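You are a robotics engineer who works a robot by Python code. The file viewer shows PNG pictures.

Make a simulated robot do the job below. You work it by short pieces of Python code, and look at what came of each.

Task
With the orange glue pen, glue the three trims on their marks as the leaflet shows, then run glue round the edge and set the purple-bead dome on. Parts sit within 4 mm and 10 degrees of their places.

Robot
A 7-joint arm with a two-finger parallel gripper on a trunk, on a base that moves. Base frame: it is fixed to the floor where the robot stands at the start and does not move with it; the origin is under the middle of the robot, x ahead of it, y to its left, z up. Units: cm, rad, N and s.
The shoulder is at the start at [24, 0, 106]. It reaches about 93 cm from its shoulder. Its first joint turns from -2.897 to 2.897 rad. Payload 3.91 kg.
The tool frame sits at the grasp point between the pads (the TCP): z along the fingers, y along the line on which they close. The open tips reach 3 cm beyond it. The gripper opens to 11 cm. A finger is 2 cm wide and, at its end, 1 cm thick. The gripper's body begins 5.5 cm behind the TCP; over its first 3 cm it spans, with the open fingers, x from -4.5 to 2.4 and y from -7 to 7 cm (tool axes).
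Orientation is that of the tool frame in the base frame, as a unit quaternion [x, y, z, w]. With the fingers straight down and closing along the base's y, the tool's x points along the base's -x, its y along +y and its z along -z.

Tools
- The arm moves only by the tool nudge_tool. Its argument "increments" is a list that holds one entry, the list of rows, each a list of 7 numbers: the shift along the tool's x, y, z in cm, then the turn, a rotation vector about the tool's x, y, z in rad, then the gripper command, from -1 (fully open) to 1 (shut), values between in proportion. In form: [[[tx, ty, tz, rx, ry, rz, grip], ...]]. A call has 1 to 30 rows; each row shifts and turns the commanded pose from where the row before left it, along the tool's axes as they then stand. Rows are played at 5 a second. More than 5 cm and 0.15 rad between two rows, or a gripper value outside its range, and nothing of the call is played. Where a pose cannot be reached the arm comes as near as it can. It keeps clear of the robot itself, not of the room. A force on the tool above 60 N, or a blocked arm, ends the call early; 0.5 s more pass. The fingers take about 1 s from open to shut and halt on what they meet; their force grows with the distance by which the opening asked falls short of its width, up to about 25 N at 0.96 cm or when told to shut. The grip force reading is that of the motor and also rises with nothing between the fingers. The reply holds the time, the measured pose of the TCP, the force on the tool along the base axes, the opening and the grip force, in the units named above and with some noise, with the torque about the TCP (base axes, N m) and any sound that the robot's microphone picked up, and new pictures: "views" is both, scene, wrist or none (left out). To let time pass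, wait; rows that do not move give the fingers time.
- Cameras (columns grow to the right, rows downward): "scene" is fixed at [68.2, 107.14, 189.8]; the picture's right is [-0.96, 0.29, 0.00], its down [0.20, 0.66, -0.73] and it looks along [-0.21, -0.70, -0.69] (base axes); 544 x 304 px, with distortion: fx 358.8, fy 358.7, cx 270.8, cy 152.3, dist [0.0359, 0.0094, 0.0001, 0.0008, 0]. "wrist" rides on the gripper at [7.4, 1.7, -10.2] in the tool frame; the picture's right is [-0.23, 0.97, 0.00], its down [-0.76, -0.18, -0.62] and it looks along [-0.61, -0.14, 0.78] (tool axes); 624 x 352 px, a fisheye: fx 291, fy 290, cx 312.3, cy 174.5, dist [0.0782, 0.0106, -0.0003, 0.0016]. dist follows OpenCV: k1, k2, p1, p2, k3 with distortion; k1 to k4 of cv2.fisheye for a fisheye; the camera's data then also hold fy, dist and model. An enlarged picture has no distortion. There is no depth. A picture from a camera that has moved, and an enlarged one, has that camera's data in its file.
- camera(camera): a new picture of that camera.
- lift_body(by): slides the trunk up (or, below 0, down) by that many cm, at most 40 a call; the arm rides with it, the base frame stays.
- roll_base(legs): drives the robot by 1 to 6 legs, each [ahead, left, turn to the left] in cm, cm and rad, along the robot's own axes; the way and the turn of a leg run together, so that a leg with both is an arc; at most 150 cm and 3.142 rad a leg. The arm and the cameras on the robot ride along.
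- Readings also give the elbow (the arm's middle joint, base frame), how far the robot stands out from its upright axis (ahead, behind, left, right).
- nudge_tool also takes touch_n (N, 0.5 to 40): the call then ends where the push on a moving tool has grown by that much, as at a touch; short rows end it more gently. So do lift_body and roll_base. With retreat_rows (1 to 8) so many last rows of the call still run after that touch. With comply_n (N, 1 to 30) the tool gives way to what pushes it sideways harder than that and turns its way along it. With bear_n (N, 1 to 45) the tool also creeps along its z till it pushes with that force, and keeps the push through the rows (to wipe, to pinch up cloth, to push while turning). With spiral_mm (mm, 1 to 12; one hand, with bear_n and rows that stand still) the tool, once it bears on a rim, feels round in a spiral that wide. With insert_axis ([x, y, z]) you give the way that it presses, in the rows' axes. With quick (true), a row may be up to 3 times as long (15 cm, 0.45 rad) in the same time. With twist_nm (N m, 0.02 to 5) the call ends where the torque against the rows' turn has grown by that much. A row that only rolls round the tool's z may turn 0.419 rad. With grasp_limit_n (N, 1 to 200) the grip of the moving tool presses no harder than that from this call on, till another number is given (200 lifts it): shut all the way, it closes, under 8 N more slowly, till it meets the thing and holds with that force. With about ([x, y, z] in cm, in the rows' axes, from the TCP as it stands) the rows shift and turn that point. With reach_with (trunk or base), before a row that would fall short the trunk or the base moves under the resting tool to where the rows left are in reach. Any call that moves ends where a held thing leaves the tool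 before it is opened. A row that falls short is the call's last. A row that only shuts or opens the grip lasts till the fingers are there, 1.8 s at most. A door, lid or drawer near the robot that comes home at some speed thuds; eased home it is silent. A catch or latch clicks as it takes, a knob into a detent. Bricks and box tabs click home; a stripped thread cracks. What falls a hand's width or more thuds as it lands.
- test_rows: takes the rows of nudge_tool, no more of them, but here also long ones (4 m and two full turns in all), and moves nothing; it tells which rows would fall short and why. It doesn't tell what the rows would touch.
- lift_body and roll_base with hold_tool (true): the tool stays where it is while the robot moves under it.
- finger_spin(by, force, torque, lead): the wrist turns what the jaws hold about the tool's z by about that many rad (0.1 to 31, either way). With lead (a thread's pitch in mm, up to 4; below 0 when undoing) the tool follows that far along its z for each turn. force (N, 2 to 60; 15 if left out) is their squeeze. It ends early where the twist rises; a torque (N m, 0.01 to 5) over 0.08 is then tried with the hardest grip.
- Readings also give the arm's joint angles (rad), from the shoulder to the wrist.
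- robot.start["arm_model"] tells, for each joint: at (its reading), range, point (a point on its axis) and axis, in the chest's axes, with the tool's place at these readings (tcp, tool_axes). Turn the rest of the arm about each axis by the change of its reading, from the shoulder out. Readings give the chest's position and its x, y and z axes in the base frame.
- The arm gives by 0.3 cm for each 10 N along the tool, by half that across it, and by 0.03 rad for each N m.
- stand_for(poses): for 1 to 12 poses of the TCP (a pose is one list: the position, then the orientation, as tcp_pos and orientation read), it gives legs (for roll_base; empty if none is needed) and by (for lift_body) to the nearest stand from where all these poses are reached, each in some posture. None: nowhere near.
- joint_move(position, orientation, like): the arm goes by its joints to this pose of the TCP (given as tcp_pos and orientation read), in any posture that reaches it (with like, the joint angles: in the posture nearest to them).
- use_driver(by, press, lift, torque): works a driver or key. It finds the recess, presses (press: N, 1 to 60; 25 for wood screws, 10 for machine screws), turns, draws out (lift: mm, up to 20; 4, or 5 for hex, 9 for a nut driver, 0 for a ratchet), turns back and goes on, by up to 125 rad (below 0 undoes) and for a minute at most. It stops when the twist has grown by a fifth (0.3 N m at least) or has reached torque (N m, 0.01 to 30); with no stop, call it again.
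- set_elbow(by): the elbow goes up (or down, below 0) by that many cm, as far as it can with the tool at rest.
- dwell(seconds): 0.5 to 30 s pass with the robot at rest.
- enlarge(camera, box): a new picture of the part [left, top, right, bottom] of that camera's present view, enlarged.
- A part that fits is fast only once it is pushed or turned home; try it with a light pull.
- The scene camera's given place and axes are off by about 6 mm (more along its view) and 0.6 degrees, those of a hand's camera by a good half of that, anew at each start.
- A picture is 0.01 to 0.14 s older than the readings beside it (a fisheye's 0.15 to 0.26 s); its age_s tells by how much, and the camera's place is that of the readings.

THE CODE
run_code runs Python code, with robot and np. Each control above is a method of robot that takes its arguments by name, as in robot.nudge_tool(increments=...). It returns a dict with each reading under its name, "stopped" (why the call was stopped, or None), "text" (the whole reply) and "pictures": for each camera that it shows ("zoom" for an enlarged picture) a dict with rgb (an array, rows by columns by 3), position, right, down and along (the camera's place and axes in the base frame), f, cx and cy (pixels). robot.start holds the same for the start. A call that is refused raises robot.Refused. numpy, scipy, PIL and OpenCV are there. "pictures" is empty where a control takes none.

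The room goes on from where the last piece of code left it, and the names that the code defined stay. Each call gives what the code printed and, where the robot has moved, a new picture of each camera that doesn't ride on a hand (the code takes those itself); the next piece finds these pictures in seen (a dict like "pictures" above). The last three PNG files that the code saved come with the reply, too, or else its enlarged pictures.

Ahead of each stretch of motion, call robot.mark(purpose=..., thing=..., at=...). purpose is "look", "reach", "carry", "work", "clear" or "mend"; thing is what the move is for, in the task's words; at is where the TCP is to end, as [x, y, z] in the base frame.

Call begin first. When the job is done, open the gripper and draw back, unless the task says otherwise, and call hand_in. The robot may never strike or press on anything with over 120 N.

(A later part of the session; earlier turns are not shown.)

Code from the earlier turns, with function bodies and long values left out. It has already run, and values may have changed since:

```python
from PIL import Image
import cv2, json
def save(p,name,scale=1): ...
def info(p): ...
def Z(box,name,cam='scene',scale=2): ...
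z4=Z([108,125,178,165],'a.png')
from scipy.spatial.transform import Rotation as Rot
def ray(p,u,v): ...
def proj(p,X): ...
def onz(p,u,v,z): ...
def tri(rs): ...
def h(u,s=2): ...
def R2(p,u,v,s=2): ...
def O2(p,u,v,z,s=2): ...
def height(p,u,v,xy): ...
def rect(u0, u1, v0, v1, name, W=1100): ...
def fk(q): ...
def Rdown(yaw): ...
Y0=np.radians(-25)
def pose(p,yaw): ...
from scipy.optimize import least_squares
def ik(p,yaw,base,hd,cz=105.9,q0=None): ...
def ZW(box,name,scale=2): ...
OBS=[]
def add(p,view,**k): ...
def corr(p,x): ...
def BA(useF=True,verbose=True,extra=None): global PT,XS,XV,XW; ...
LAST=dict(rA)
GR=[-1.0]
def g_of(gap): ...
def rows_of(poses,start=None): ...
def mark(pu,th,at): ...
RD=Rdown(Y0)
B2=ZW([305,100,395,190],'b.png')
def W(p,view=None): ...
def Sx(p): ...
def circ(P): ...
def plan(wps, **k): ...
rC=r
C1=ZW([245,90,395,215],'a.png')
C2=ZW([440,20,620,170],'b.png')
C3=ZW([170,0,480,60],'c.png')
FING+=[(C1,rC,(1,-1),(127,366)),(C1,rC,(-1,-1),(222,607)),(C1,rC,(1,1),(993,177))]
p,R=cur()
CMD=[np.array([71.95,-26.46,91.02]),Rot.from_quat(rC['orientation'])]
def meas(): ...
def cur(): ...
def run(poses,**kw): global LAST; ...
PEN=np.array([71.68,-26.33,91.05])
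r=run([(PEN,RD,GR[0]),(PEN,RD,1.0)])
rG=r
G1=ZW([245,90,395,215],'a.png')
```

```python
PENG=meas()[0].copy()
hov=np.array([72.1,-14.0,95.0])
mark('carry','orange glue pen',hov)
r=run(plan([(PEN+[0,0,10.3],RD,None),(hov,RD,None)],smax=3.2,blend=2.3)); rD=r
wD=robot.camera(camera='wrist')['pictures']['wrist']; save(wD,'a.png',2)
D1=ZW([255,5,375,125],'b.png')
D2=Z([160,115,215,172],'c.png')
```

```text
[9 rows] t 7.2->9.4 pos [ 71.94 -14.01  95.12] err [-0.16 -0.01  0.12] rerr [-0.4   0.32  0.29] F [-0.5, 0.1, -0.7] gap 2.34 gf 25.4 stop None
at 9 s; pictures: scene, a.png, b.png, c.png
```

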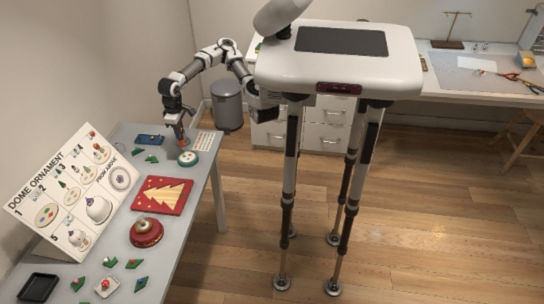

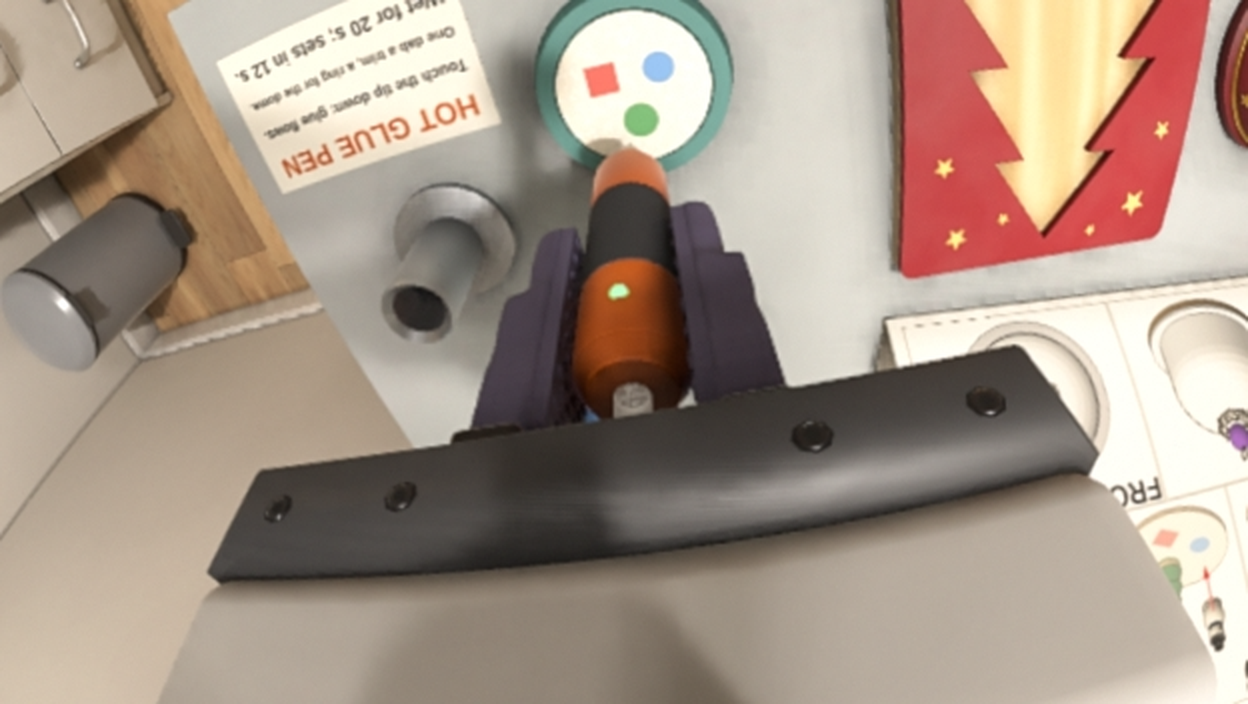

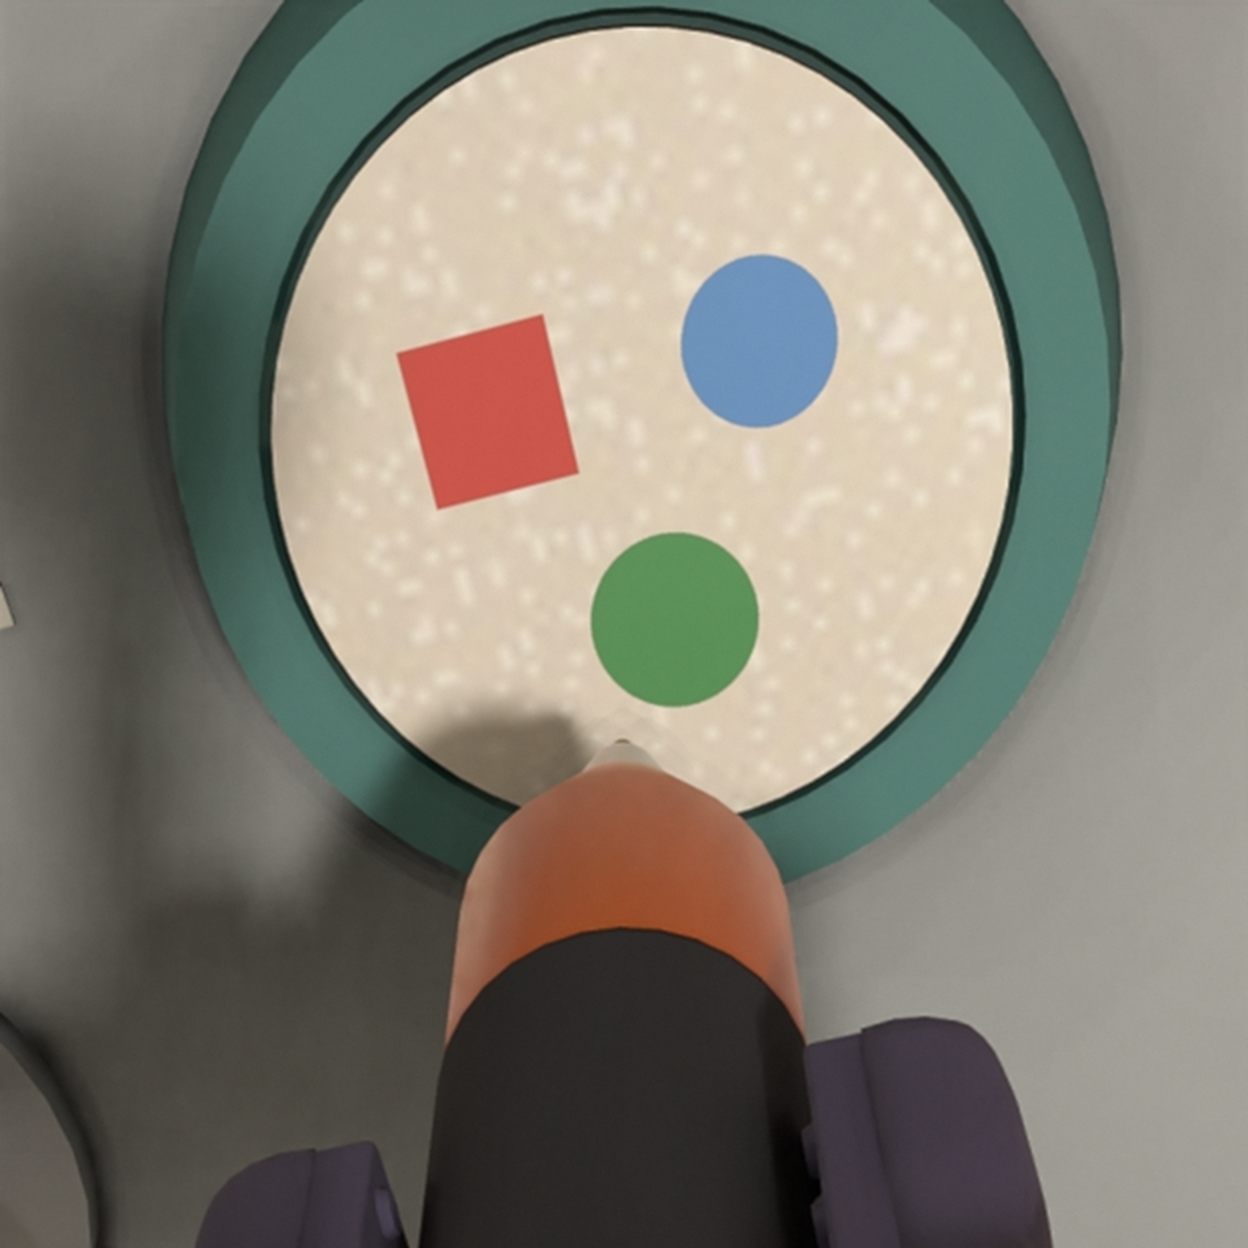

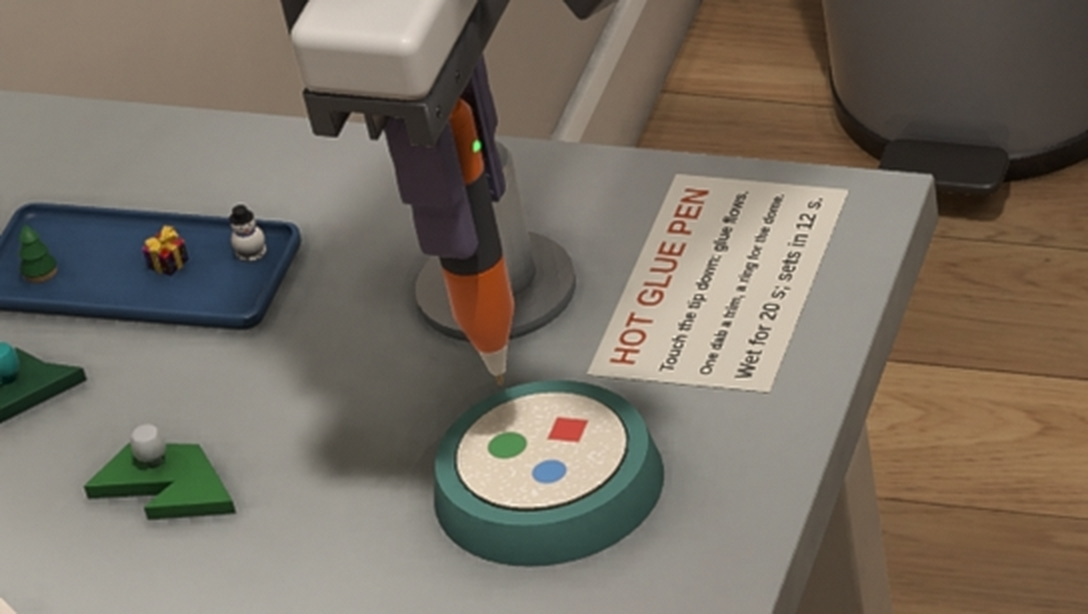

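```python
D3=Z([172,138,200,166],'a.png')
D4=ZW([95,0,265,175],'b.png')
D5=ZW([440,60,600,190],'c.png')
```

```text
at 9 s; pictures: a.png, b.png, c.png
```

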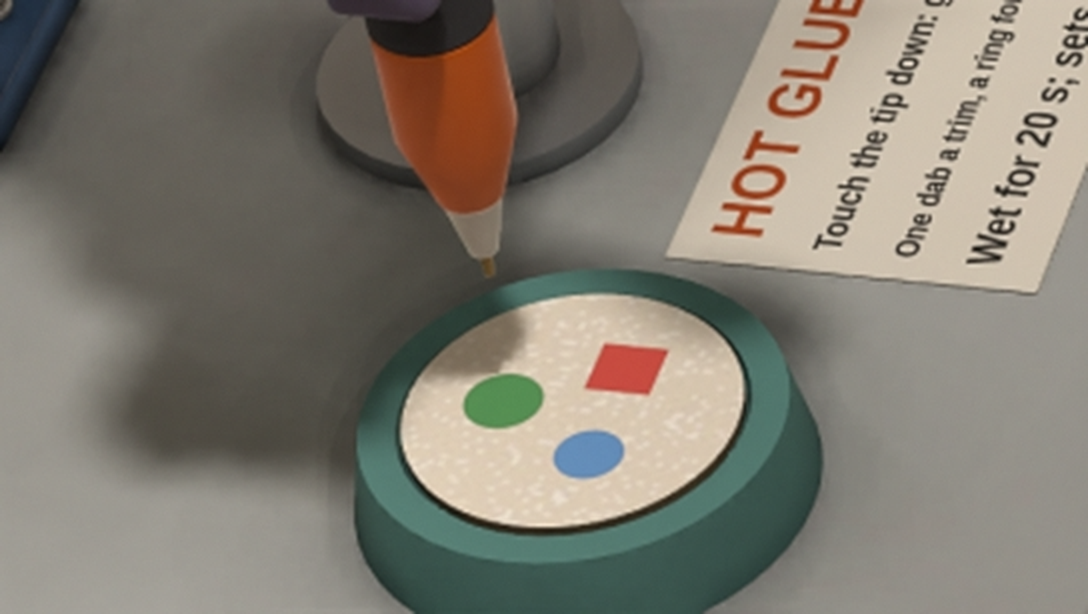

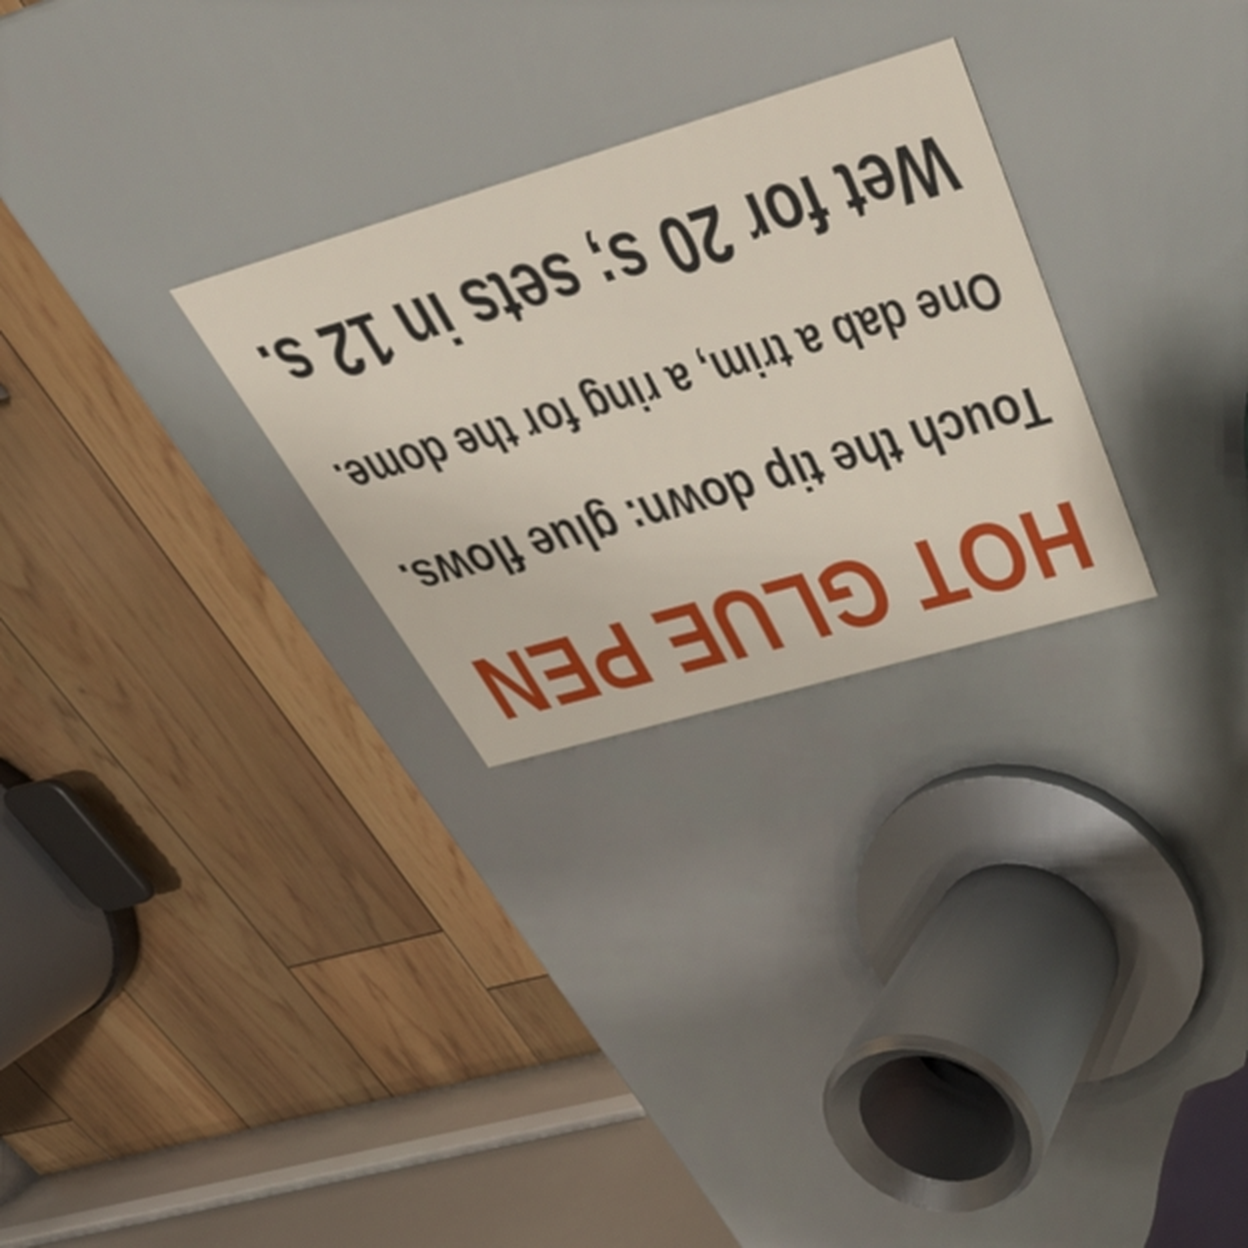

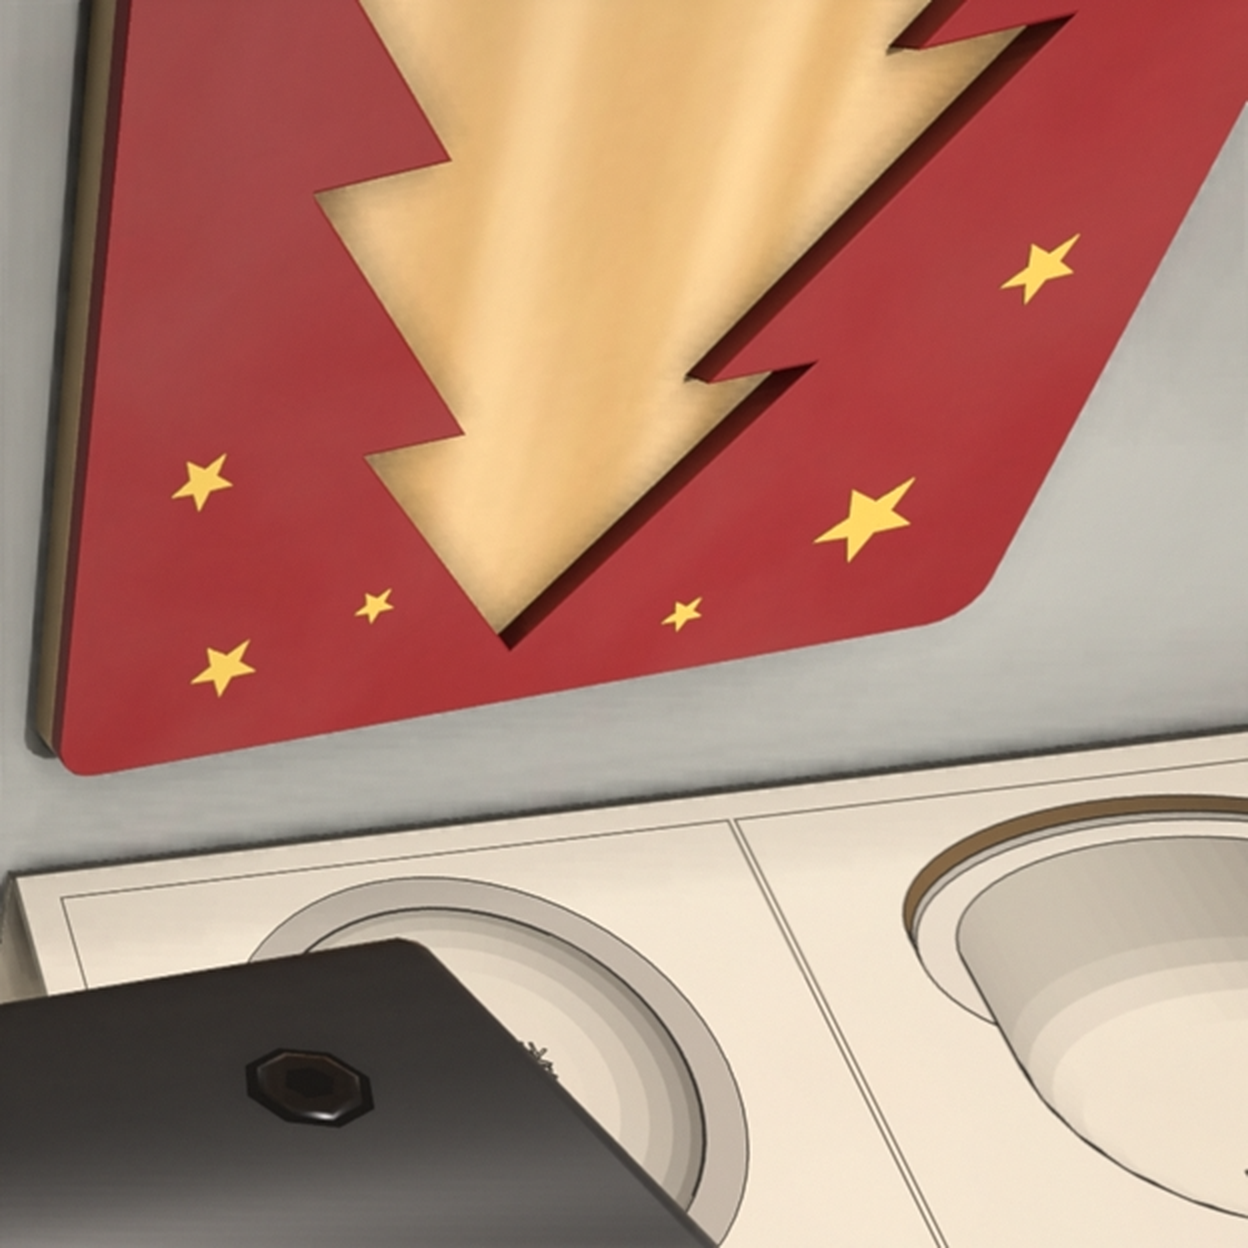

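```python
add(D1,'D',g=(675,618),b=(759,340),r1=(437,510),r2=(397,353),r3=(543,314),r4=(579,472),nozD=(622,750))
add(D3,'S',nozD=(490,275),g=(503,401),b=(589,454))
add(D4,'D',c1=(170,290),c2=(489,768),c3=(1158,596),c4=(954,37))
add(D5,'D',s1=(223,668),s2=(375,606),s3=(203,482),s4=(1040,269),lf=(62,898))
BA(); print(XV)
p,R=meas(); print('tip in tool',R.inv().apply(PT['nozD']-p))
d4=W(D4,'D')
print('cup',circ([O2(d4,*uv,85.5) for uv in [(824,1105),(915,1036),(1042,1135),(960,1212),(860,1048),(1000,1066),(860,1175)]]))
print('foot',circ([O2(d4,*uv,PT['c1'][2]+.5) for uv in [(858,890),(1000,776),(1200,960),(900,808),(1130,822),(1150,1055)]]))
d1=W(D1,'D'); print('disc',circ([O2(d1,*uv,PT['g'][2]) for uv in [(271,425),(645,27),(1013,410),(380,148),(900,128),(380,712),(900,705)]]))
```

```text
XW [-0.25  0.47 -0.19] [ 0.2  -0.18  0.03] sd [0.03 0.06 0.15] [0.1  0.08 0.12]
XS [-0.1   0.05  0.65] [ 0.53 -0.08 -0.29] fing [-0.03  0.09  0.02]
rms 0.4572628858809105 [('S', 'nozD', [-3.0, -0.3])]
b [ 70.71 -11.91  80.09] [0.08 0.05 0.16]
c1 [ 55.74 -28.65  78.04] [0.08 0.08 0.17]
c2 [ 63.   -31.93  78.04] [0.07 0.08 0.17]
c3 [ 68.52 -19.69  78.04] [0.08 0.06 0.17]
c4 [ 61.27 -16.4   78.04] [0.08 0.06 0.17]
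g [ 72.17 -13.94  80.1 ] [0.08 0.05 0.16]
hat [ 81.67 -31.4   80.72] [0.1  0.08 0.19]
knot [ 85.24 -31.65  79.57] [0.12 0.09 0.21]
led [ 70.51 -25.75  91.93] [0.08 0.12 0.2 ]
lf [91.62 -8.76 79.04] [0.12 0.07 0.18]
nozD [ 72.04 -14.47  83.05] [0.08 0.06 0.17]
p1 [ 89.18 -17.9   78.59] [0.11 0.07 0.18]
p2 [ 86.84 -15.91  78.64] [0.11 0.06 0.17]
p3 [ 83.35 -15.29  78.57] [0.1  0.06 0.17]
ptop [ 71.65 -26.32  93.68] [0.07 0.05 0.16]
r1 [ 70.03 -15.09  80.1 ] [0.08 0.05 0.16]
r2 [ 68.8  -14.53  80.1 ] [0.08 0.05 0.16]
r3 [ 69.36 -13.3   80.1 ] [0.08 0.05 0.16]
r4 [ 70.58 -13.86  80.09] [0.08 0.05 0.16]
s1 [87.31 -3.83 79.55] [0.11 0.06 0.17]
s2 [87.75 -0.96 79.55] [0.11 0.07 0.17]
s3 [83.   -2.93 79.55] [0.1  0.06 0.17]
s4 [88.14  9.8  79.55] [0.13 0.08 0.17]
stick [ 71.67 -26.33  95.78] [0.07 0.06 0.16]
tip [ 90.56 -32.63  81.06] [0.12 0.09 0.19]
{'0': array([-0.  , -0.01, -0.  ,  0.  , -0.  ,  0.  ]), 'A': array([ 0.03, -0.  , -0.01,  0.  ,  0.  ,  0.  ]), 'B': array([-0.  , -0.06, -0.  ,  0.  ,  0.  , -0.  ]), 'C': array([ 0.05, -0.01,  0.1 , -0.  ,  0.  , -0.  ]), 'D': array([-0.36,  0.22, -0.05, -0.  , -0.  , -0.  ])}
tip in tool [-0.31 -0.27 12.07]
cup (array([ 71.49, -25.89]), np.float64(1.7344419039477084))
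foot (array([ 71.56, -26.21]), np.float64(3.341324533504714))
disc (array([ 70.85, -13.34]), np.float64(3.3752980934733428))
at 9 s; pictures: none, as the robot has not moved
```

```python
r=robot.dwell(seconds=0.5); LAST=r; rE=r; print(r['text'])
E1=ZW([255,5,375,125],'a.png')
E4=ZW([95,0,265,175],'b.png')
E5=ZW([440,60,600,190],'c.png')
E3=robot.enlarge(camera='scene',box=[172,138,200,166])['pictures']['zoom']
print(info(E1),info(D1))
```

```text
time_s: 9.9
tcp_pos: [71.97, -13.95, 95.13]
orientation: [0.215, 0.977, -0.003, -0.002]
force: [0.0, -1.1, -0.6]
mean force: [0.24, 0.11, -1.08]
moment: [-0.01, -0.02, 0.0]
finger_gap: 2.34
finger_force: 25.2
joint angles: [1.021, 1.787, -1.37, 2.276, -1.276, 1.587, -1.864]
elbow: [45.84, -38.46, 114.54]
trunk travel left (down, up): [-57.5, 10.7]
robot x, y, heading: [16.46, 5.87, -0.434]
stands out: [63.4, 34.0, 34.0, 34.6]
chest position: [29.14, 0.05, 105.9]
chest axes: [[0.9079, -0.4193, 0.0], [0.4193, 0.9079, 0.0], [0.0, 0.0, 1.0]]
{'position': array([ 66.04,  -9.04, 105.35]), 'right': array([ 0.61,  0.79, -0.01]), 'down': array([ 0.62, -0.48,  0.62]), 'along': array([ 0.49, -0.39, -0.78]), 'f': 1310.2, 'cx': 298.0, 'cy': 849.2, 'age_s': 0.238, 'rgb': (624, 624, 3)} {'position': array([ 66.1 ,  -9.02, 105.33]), 'right': array([ 0.61,  0.79, -0.01]), 'down': array([ 0.62, -0.48,  0.62]), 'along': array([ 0.49, -0.39, -0.78]), 'f': 1310.2, 'cx': 298.0, 'cy': 849.2, 'age_s': 0.228, 'rgb': (624, 624, 3)}
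at 10 s; pictures: scene, a.png, b.png, c.png
```

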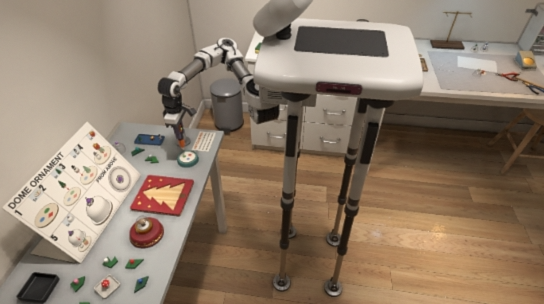

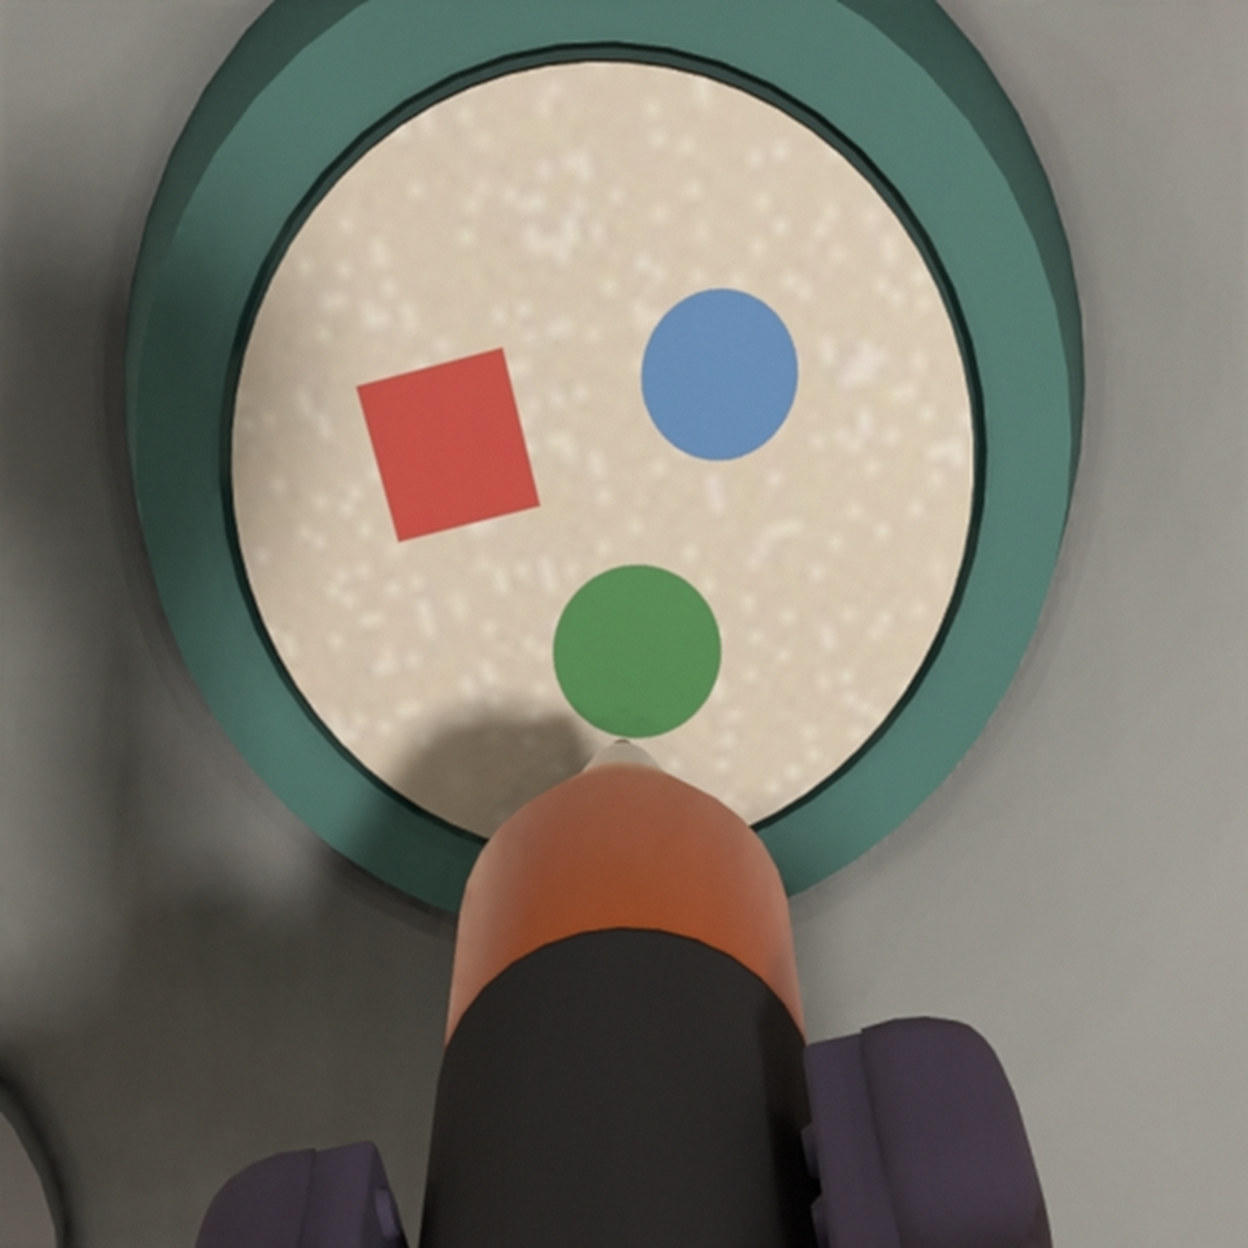

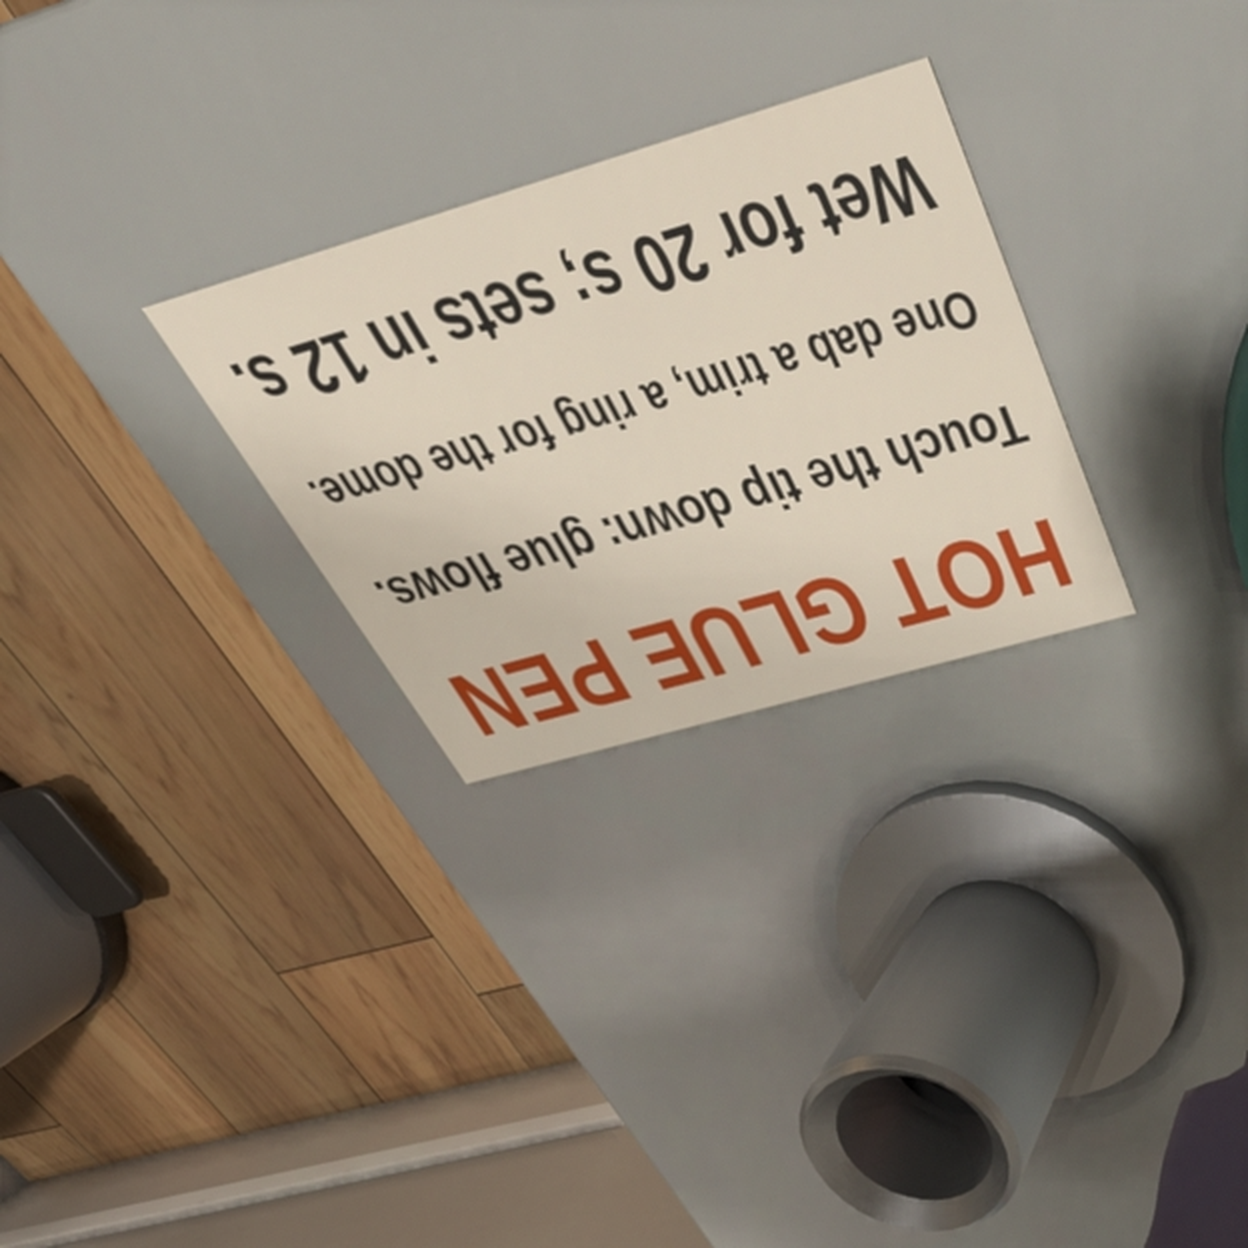

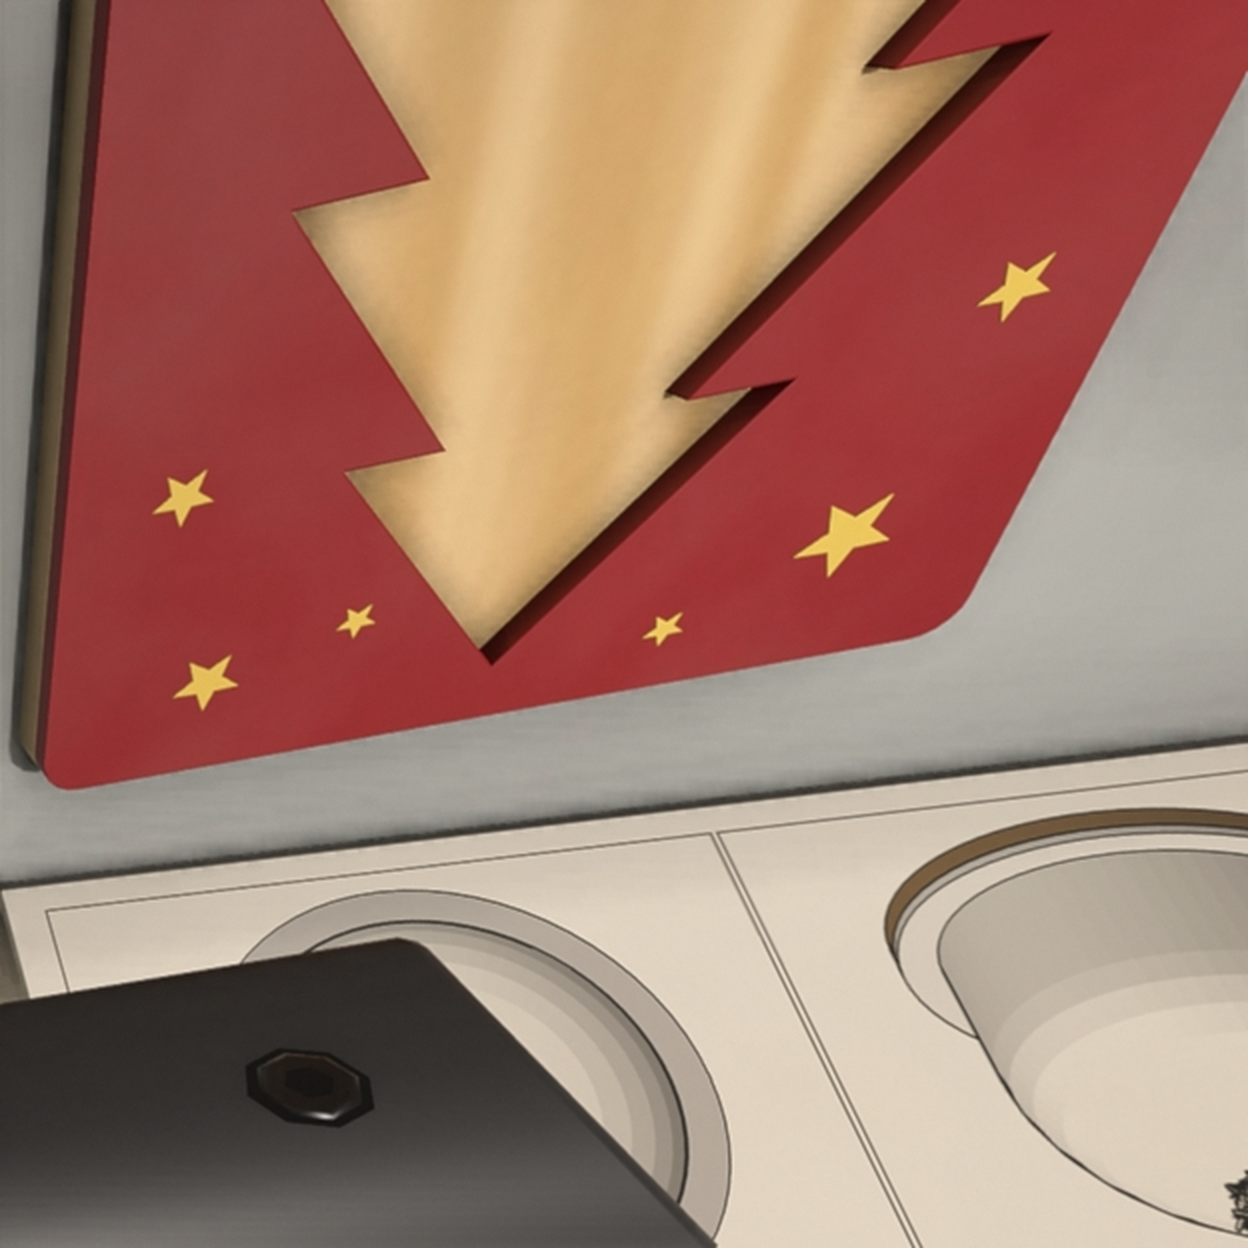

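```python
save(E3,'a.png',2)
import inspect
OBS[:]=[o for o in OBS if o[2]!='nozD']
add(E1,'E',g=(637,650),b=(720,374),r1=(399,542),r2=(357,386),r3=(503,348),r4=(540,505))
add(E4,'E',c1=(142,308),c2=(466,784),c3=(1136,613),c4=(928,57))
add(E5,'E',s1=(206,683),s2=(356,621),s3=(184,498),s4=(1017,287),lf=(46,911))
add(G1,'G',ptop=(591,1001))
FING+=[(G1,rG,(1,-1),(358,317)),(G1,rG,(1,1),(744,232))]
LOOSE={'B':(.3,.004),'C':(.3,.004),'D':(.4,.005),'A':(.08,.0015)}
def BA(useF=True,verbose=True,extra=None,show=None):
    global XW,XS,PT,XV
    names=sorted({o[2] for o in OBS}); 
    names=[n for n in names if len({o[1] for o in OBS if o[2]==n})>1]
    obs=[o for o in OBS if o[2] in names]
    views=sorted({o[1] for o in obs}-{'S'})
    P0=np.array([tri([ray(o[0],o[3],o[4]) for o in obs if o[2]==n])[0] for n in names])
    nv=len(views); SV=np.array([[LOOSE.get(v,(.03,.001))[0]]*3+[LOOSE.get(v,(.03,.001))[1]]*3 for v in views])
    groups={}
    for i,o in enumerate(obs): groups.setdefault(id(o[0]),[]).append(i)
    UV=np.array([[o[3],o[4]] for o in obs]); NI=np.array([names.index(o[2]) for o in obs])
    def f(x,det=False):
        xw,xs=x[:6],x[6:12]; fp=x[12:15]; xv=x[15:15+6*nv].reshape(-1,6); P=x[15+6*nv:].reshape(-1,3)
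        e=np.zeros((len(obs),2))
        for idx in groups.values():
            p,v=obs[idx[0]][:2]
            q=corr(p,xs) if v=='S' else corr(p,xw+xv[views.index(v)])
            e[idx]=proj(q,P[NI[idx]])-UV[idx]
        if det: return e
        r=list(e.ravel()/0.7)
        if useF:
            for p,rd,(sx,sy),uv in FING:
                X=np.array(rd['tcp_pos'])+Rot.from_quat(rd['orientation']).apply([sx*(1+fp[0]),sy*(rd['finger_gap']/2+fp[1]),3+fp[2]])
                r+=list((proj(corr(p,xw),X)[0]-[h(uv[0]),h(uv[1])])/5.0)
        r+=list(fp/[.05,.06,.08])
        r+=list(xw/[.3,.3,.4,.006,.006,.006])+list(xs/[.6,.6,1,.01,.01,.01])
        r+=list((xv/SV).ravel())
        g=lambda n:P[names.index(n)]
        for grp in (['g','b','r1','r2','r3','r4'],['c1','c2','c3','c4'],['s1','s2','s3','s4']):
            zs=np.array([g(n)[2] for n in grp if n in names]); r+=list((zs-zs.mean())/0.01)
        if extra: r+=list(extra(g))
        return np.array(r)
    s=least_squares(f,np.r_[np.zeros(15+6*nv),P0.ravel()],loss='soft_l1',f_scale=3,x_scale='jac')
    XW,XS=s.x[:6],s.x[6:12]; XV=dict(zip(views,s.x[15:15+6*nv].reshape(-1,6))); PT=dict(zip(names,s.x[15+6*nv:].reshape(-1,3)))
    sd=np.sqrt(np.diag(np.linalg.inv(s.jac.T@s.jac)))
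    if verbose:
        print('XW',XW[:3],np.degrees(XW[3:]),'sd',sd[:3],np.degrees(sd[3:6]));print('XS',XS[:3],np.degrees(XS[3:]),'fing',s.x[12:15])
        res=f(s.x,True); print('rms',np.sqrt((res**2).mean()),[(o[1],o[2],np.round(e,1).tolist()) for o,e in zip(obs,res) if np.abs(e).max()>2])
        for v in views: print(v,XV[v][:3],np.degrees(XV[v][3:]))
        for i,n in enumerate(names):
            if show is None or n in show: print(n,PT[n],sd[15+6*nv+3*i:18+6*nv+3*i])
BA()
```

```text
XW [-0.25  0.41 -0.16] [ 0.04 -0.19  0.09] sd [0.03 0.06 0.14] [0.11 0.08 0.13]
XS [0.04 0.48 0.42] [ 0.63 -0.15 -0.06] fing [-0.05  0.08  0.01]
rms 0.3291866525524608 []
0 [-0.01 -0.01 -0.  ] [ 0.03 -0.02 -0.  ]
A [ 0.06  0.05 -0.08] [0.   0.03 0.13]
B [-0.02 -0.02  0.01] [-0.06  0.03 -0.06]
C [0.04 0.15 0.17] [ 0.07  0.   -0.05]
D [-0.36  0.37 -0.06] [-0.11 -0.11  0.  ]
E [-0.02  0.04  0.  ] [-0.05 -0.01 -0.05]
G [ 0.02 -0.05  0.  ] [ 0.03  0.01 -0.  ]
b [ 70.84 -12.    80.04] [0.07 0.05 0.15]
c1 [ 55.81 -28.77  77.98] [0.07 0.08 0.16]
c2 [ 63.08 -32.08  77.98] [0.07 0.07 0.16]
c3 [ 68.65 -19.8   77.99] [0.07 0.05 0.16]
c4 [ 61.38 -16.49  77.98] [0.07 0.05 0.16]
g [ 72.3  -14.03  80.04] [0.07 0.05 0.15]
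hat [ 81.76 -31.49  80.8 ] [0.09 0.08 0.17]
knot [ 85.32 -31.74  79.69] [0.11 0.09 0.19]
led [ 70.58 -25.84  91.94] [0.08 0.09 0.17]
lf [91.8  -8.86 79.04] [0.11 0.07 0.17]
p1 [ 89.33 -18.02  78.61] [0.1  0.07 0.17]
p2 [ 86.99 -16.03  78.64] [0.1  0.06 0.16]
p3 [ 83.5  -15.4   78.56] [0.09 0.06 0.16]
ptop [ 71.69 -26.36  93.76] [0.07 0.06 0.15]
r1 [ 70.16 -15.19  80.04] [0.07 0.05 0.15]
r2 [ 68.93 -14.62  80.04] [0.07 0.05 0.15]
r3 [ 69.49 -13.39  80.04] [0.07 0.05 0.15]
r4 [ 70.71 -13.95  80.03] [0.07 0.05 0.15]
s1 [87.5  -3.92 79.52] [0.1  0.06 0.16]
s2 [87.94 -1.04 79.52] [0.11 0.07 0.16]
s3 [83.17 -3.01 79.52] [0.09 0.06 0.16]
s4 [88.34  9.76 79.52] [0.12 0.08 0.16]
stick [ 71.71 -26.38  95.85] [0.07 0.07 0.15]
tip [ 90.67 -32.74  81.15] [0.11 0.09 0.18]
at 10 s; pictures: a.png
```

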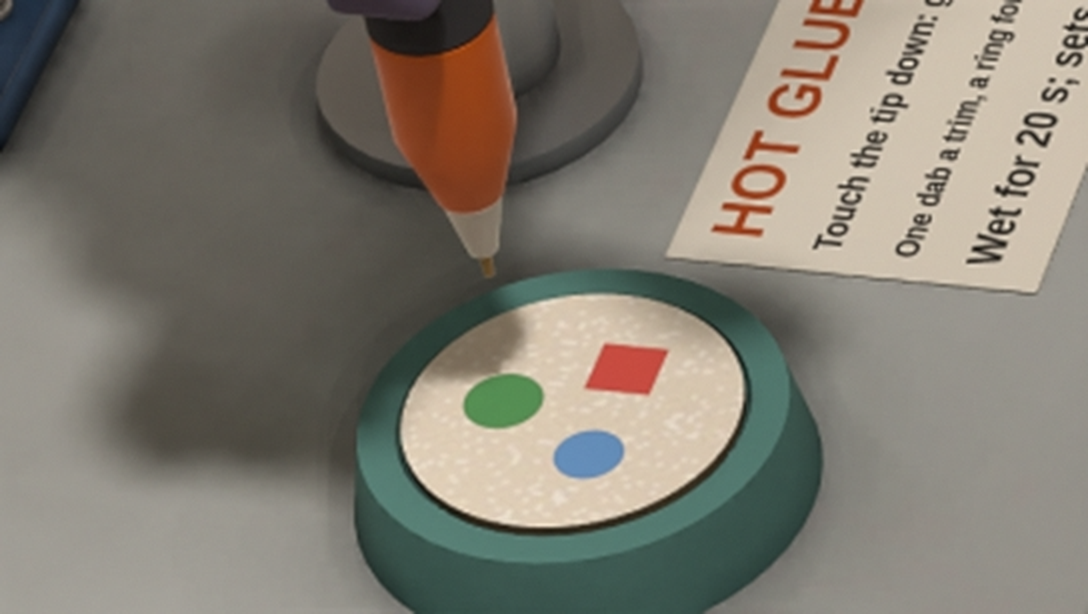

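```python
noz,e=tri([R2(W(E1,'E'),622,750),R2(Sx(E3),490,274)]); print('noz',noz,e)
p,R=meas(); print('tip in tool',R.inv().apply(noz-p))
nn=np.array([np.cos(Y0),np.sin(Y0),0]); tt=np.array([-np.sin(Y0),np.cos(Y0),0])
from PIL import ImageDraw
def top(p,c,z,half,name,N=1000,step=1.0,marks=()):
    # picture from above: up = n (away from the robot), left = t
    s=np.linspace(-half,half,N); U,V=np.meshgrid(s,s)
    X=np.array([c[0],c[1],z])+(-U[...,None])*tt+(-V[...,None])*nn
    q=proj(p,X.reshape(-1,3)).reshape(N,N,2).astype(np.float32)
    im=cv2.remap(p['rgb'],q[...,0],q[...,1],cv2.INTER_CUBIC); im=Image.fromarray(im); d=ImageDraw.Draw(im)
    for k in np.arange(-np.floor(half/step)*step,half,step):
        x=(k+half)/(2*half)*(N-1)
        for k2 in np.arange(-np.floor(half/step)*step,half,step):
            y=(k2+half)/(2*half)*(N-1); d.line([x-3,y,x+3,y],fill=(255,255,0)); d.line([x,y-3,x,y+3],fill=(255,255,0))
    for m in marks:
        v=np.array([m[0]-c[0],m[1]-c[1],0]); x=(-(v@tt)+half)/(2*half)*(N-1); y=(-(v@nn)+half)/(2*half)*(N-1)
        rr=(m[2] if len(m)>2 else .05)/(2*half)*N; d.ellipse([x-rr,y-rr,x+rr,y+rr],outline=(255,0,255))
    im.save(name)
b2=W(B2,'B')
tr=PT['tip'];sn=PT['hat'];gi=PT['knot']
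top(b2,(86.5,-31.5),78.6,8,'a.png',marks=[(*tr[:2],.8),(*sn[:2],.75),(*gi[:2],.65)])
top(Sx(z4),(86.5,-31.5),78.6,8,'b.png',marks=[(*tr[:2],.8),(*sn[:2],.75),(*gi[:2],.65)])
# side views of the trims from the scene camera
z10=Z([133,131,147,145],'c.png'); z11=Z([147,129,165,143],'d.png')
```

```text
noz [ 72.02 -14.01  83.48] [0.01, 0.01]
tip in tool [-0.1   0.05 11.65]
at 10 s; pictures: b.png, c.png, d.png
```

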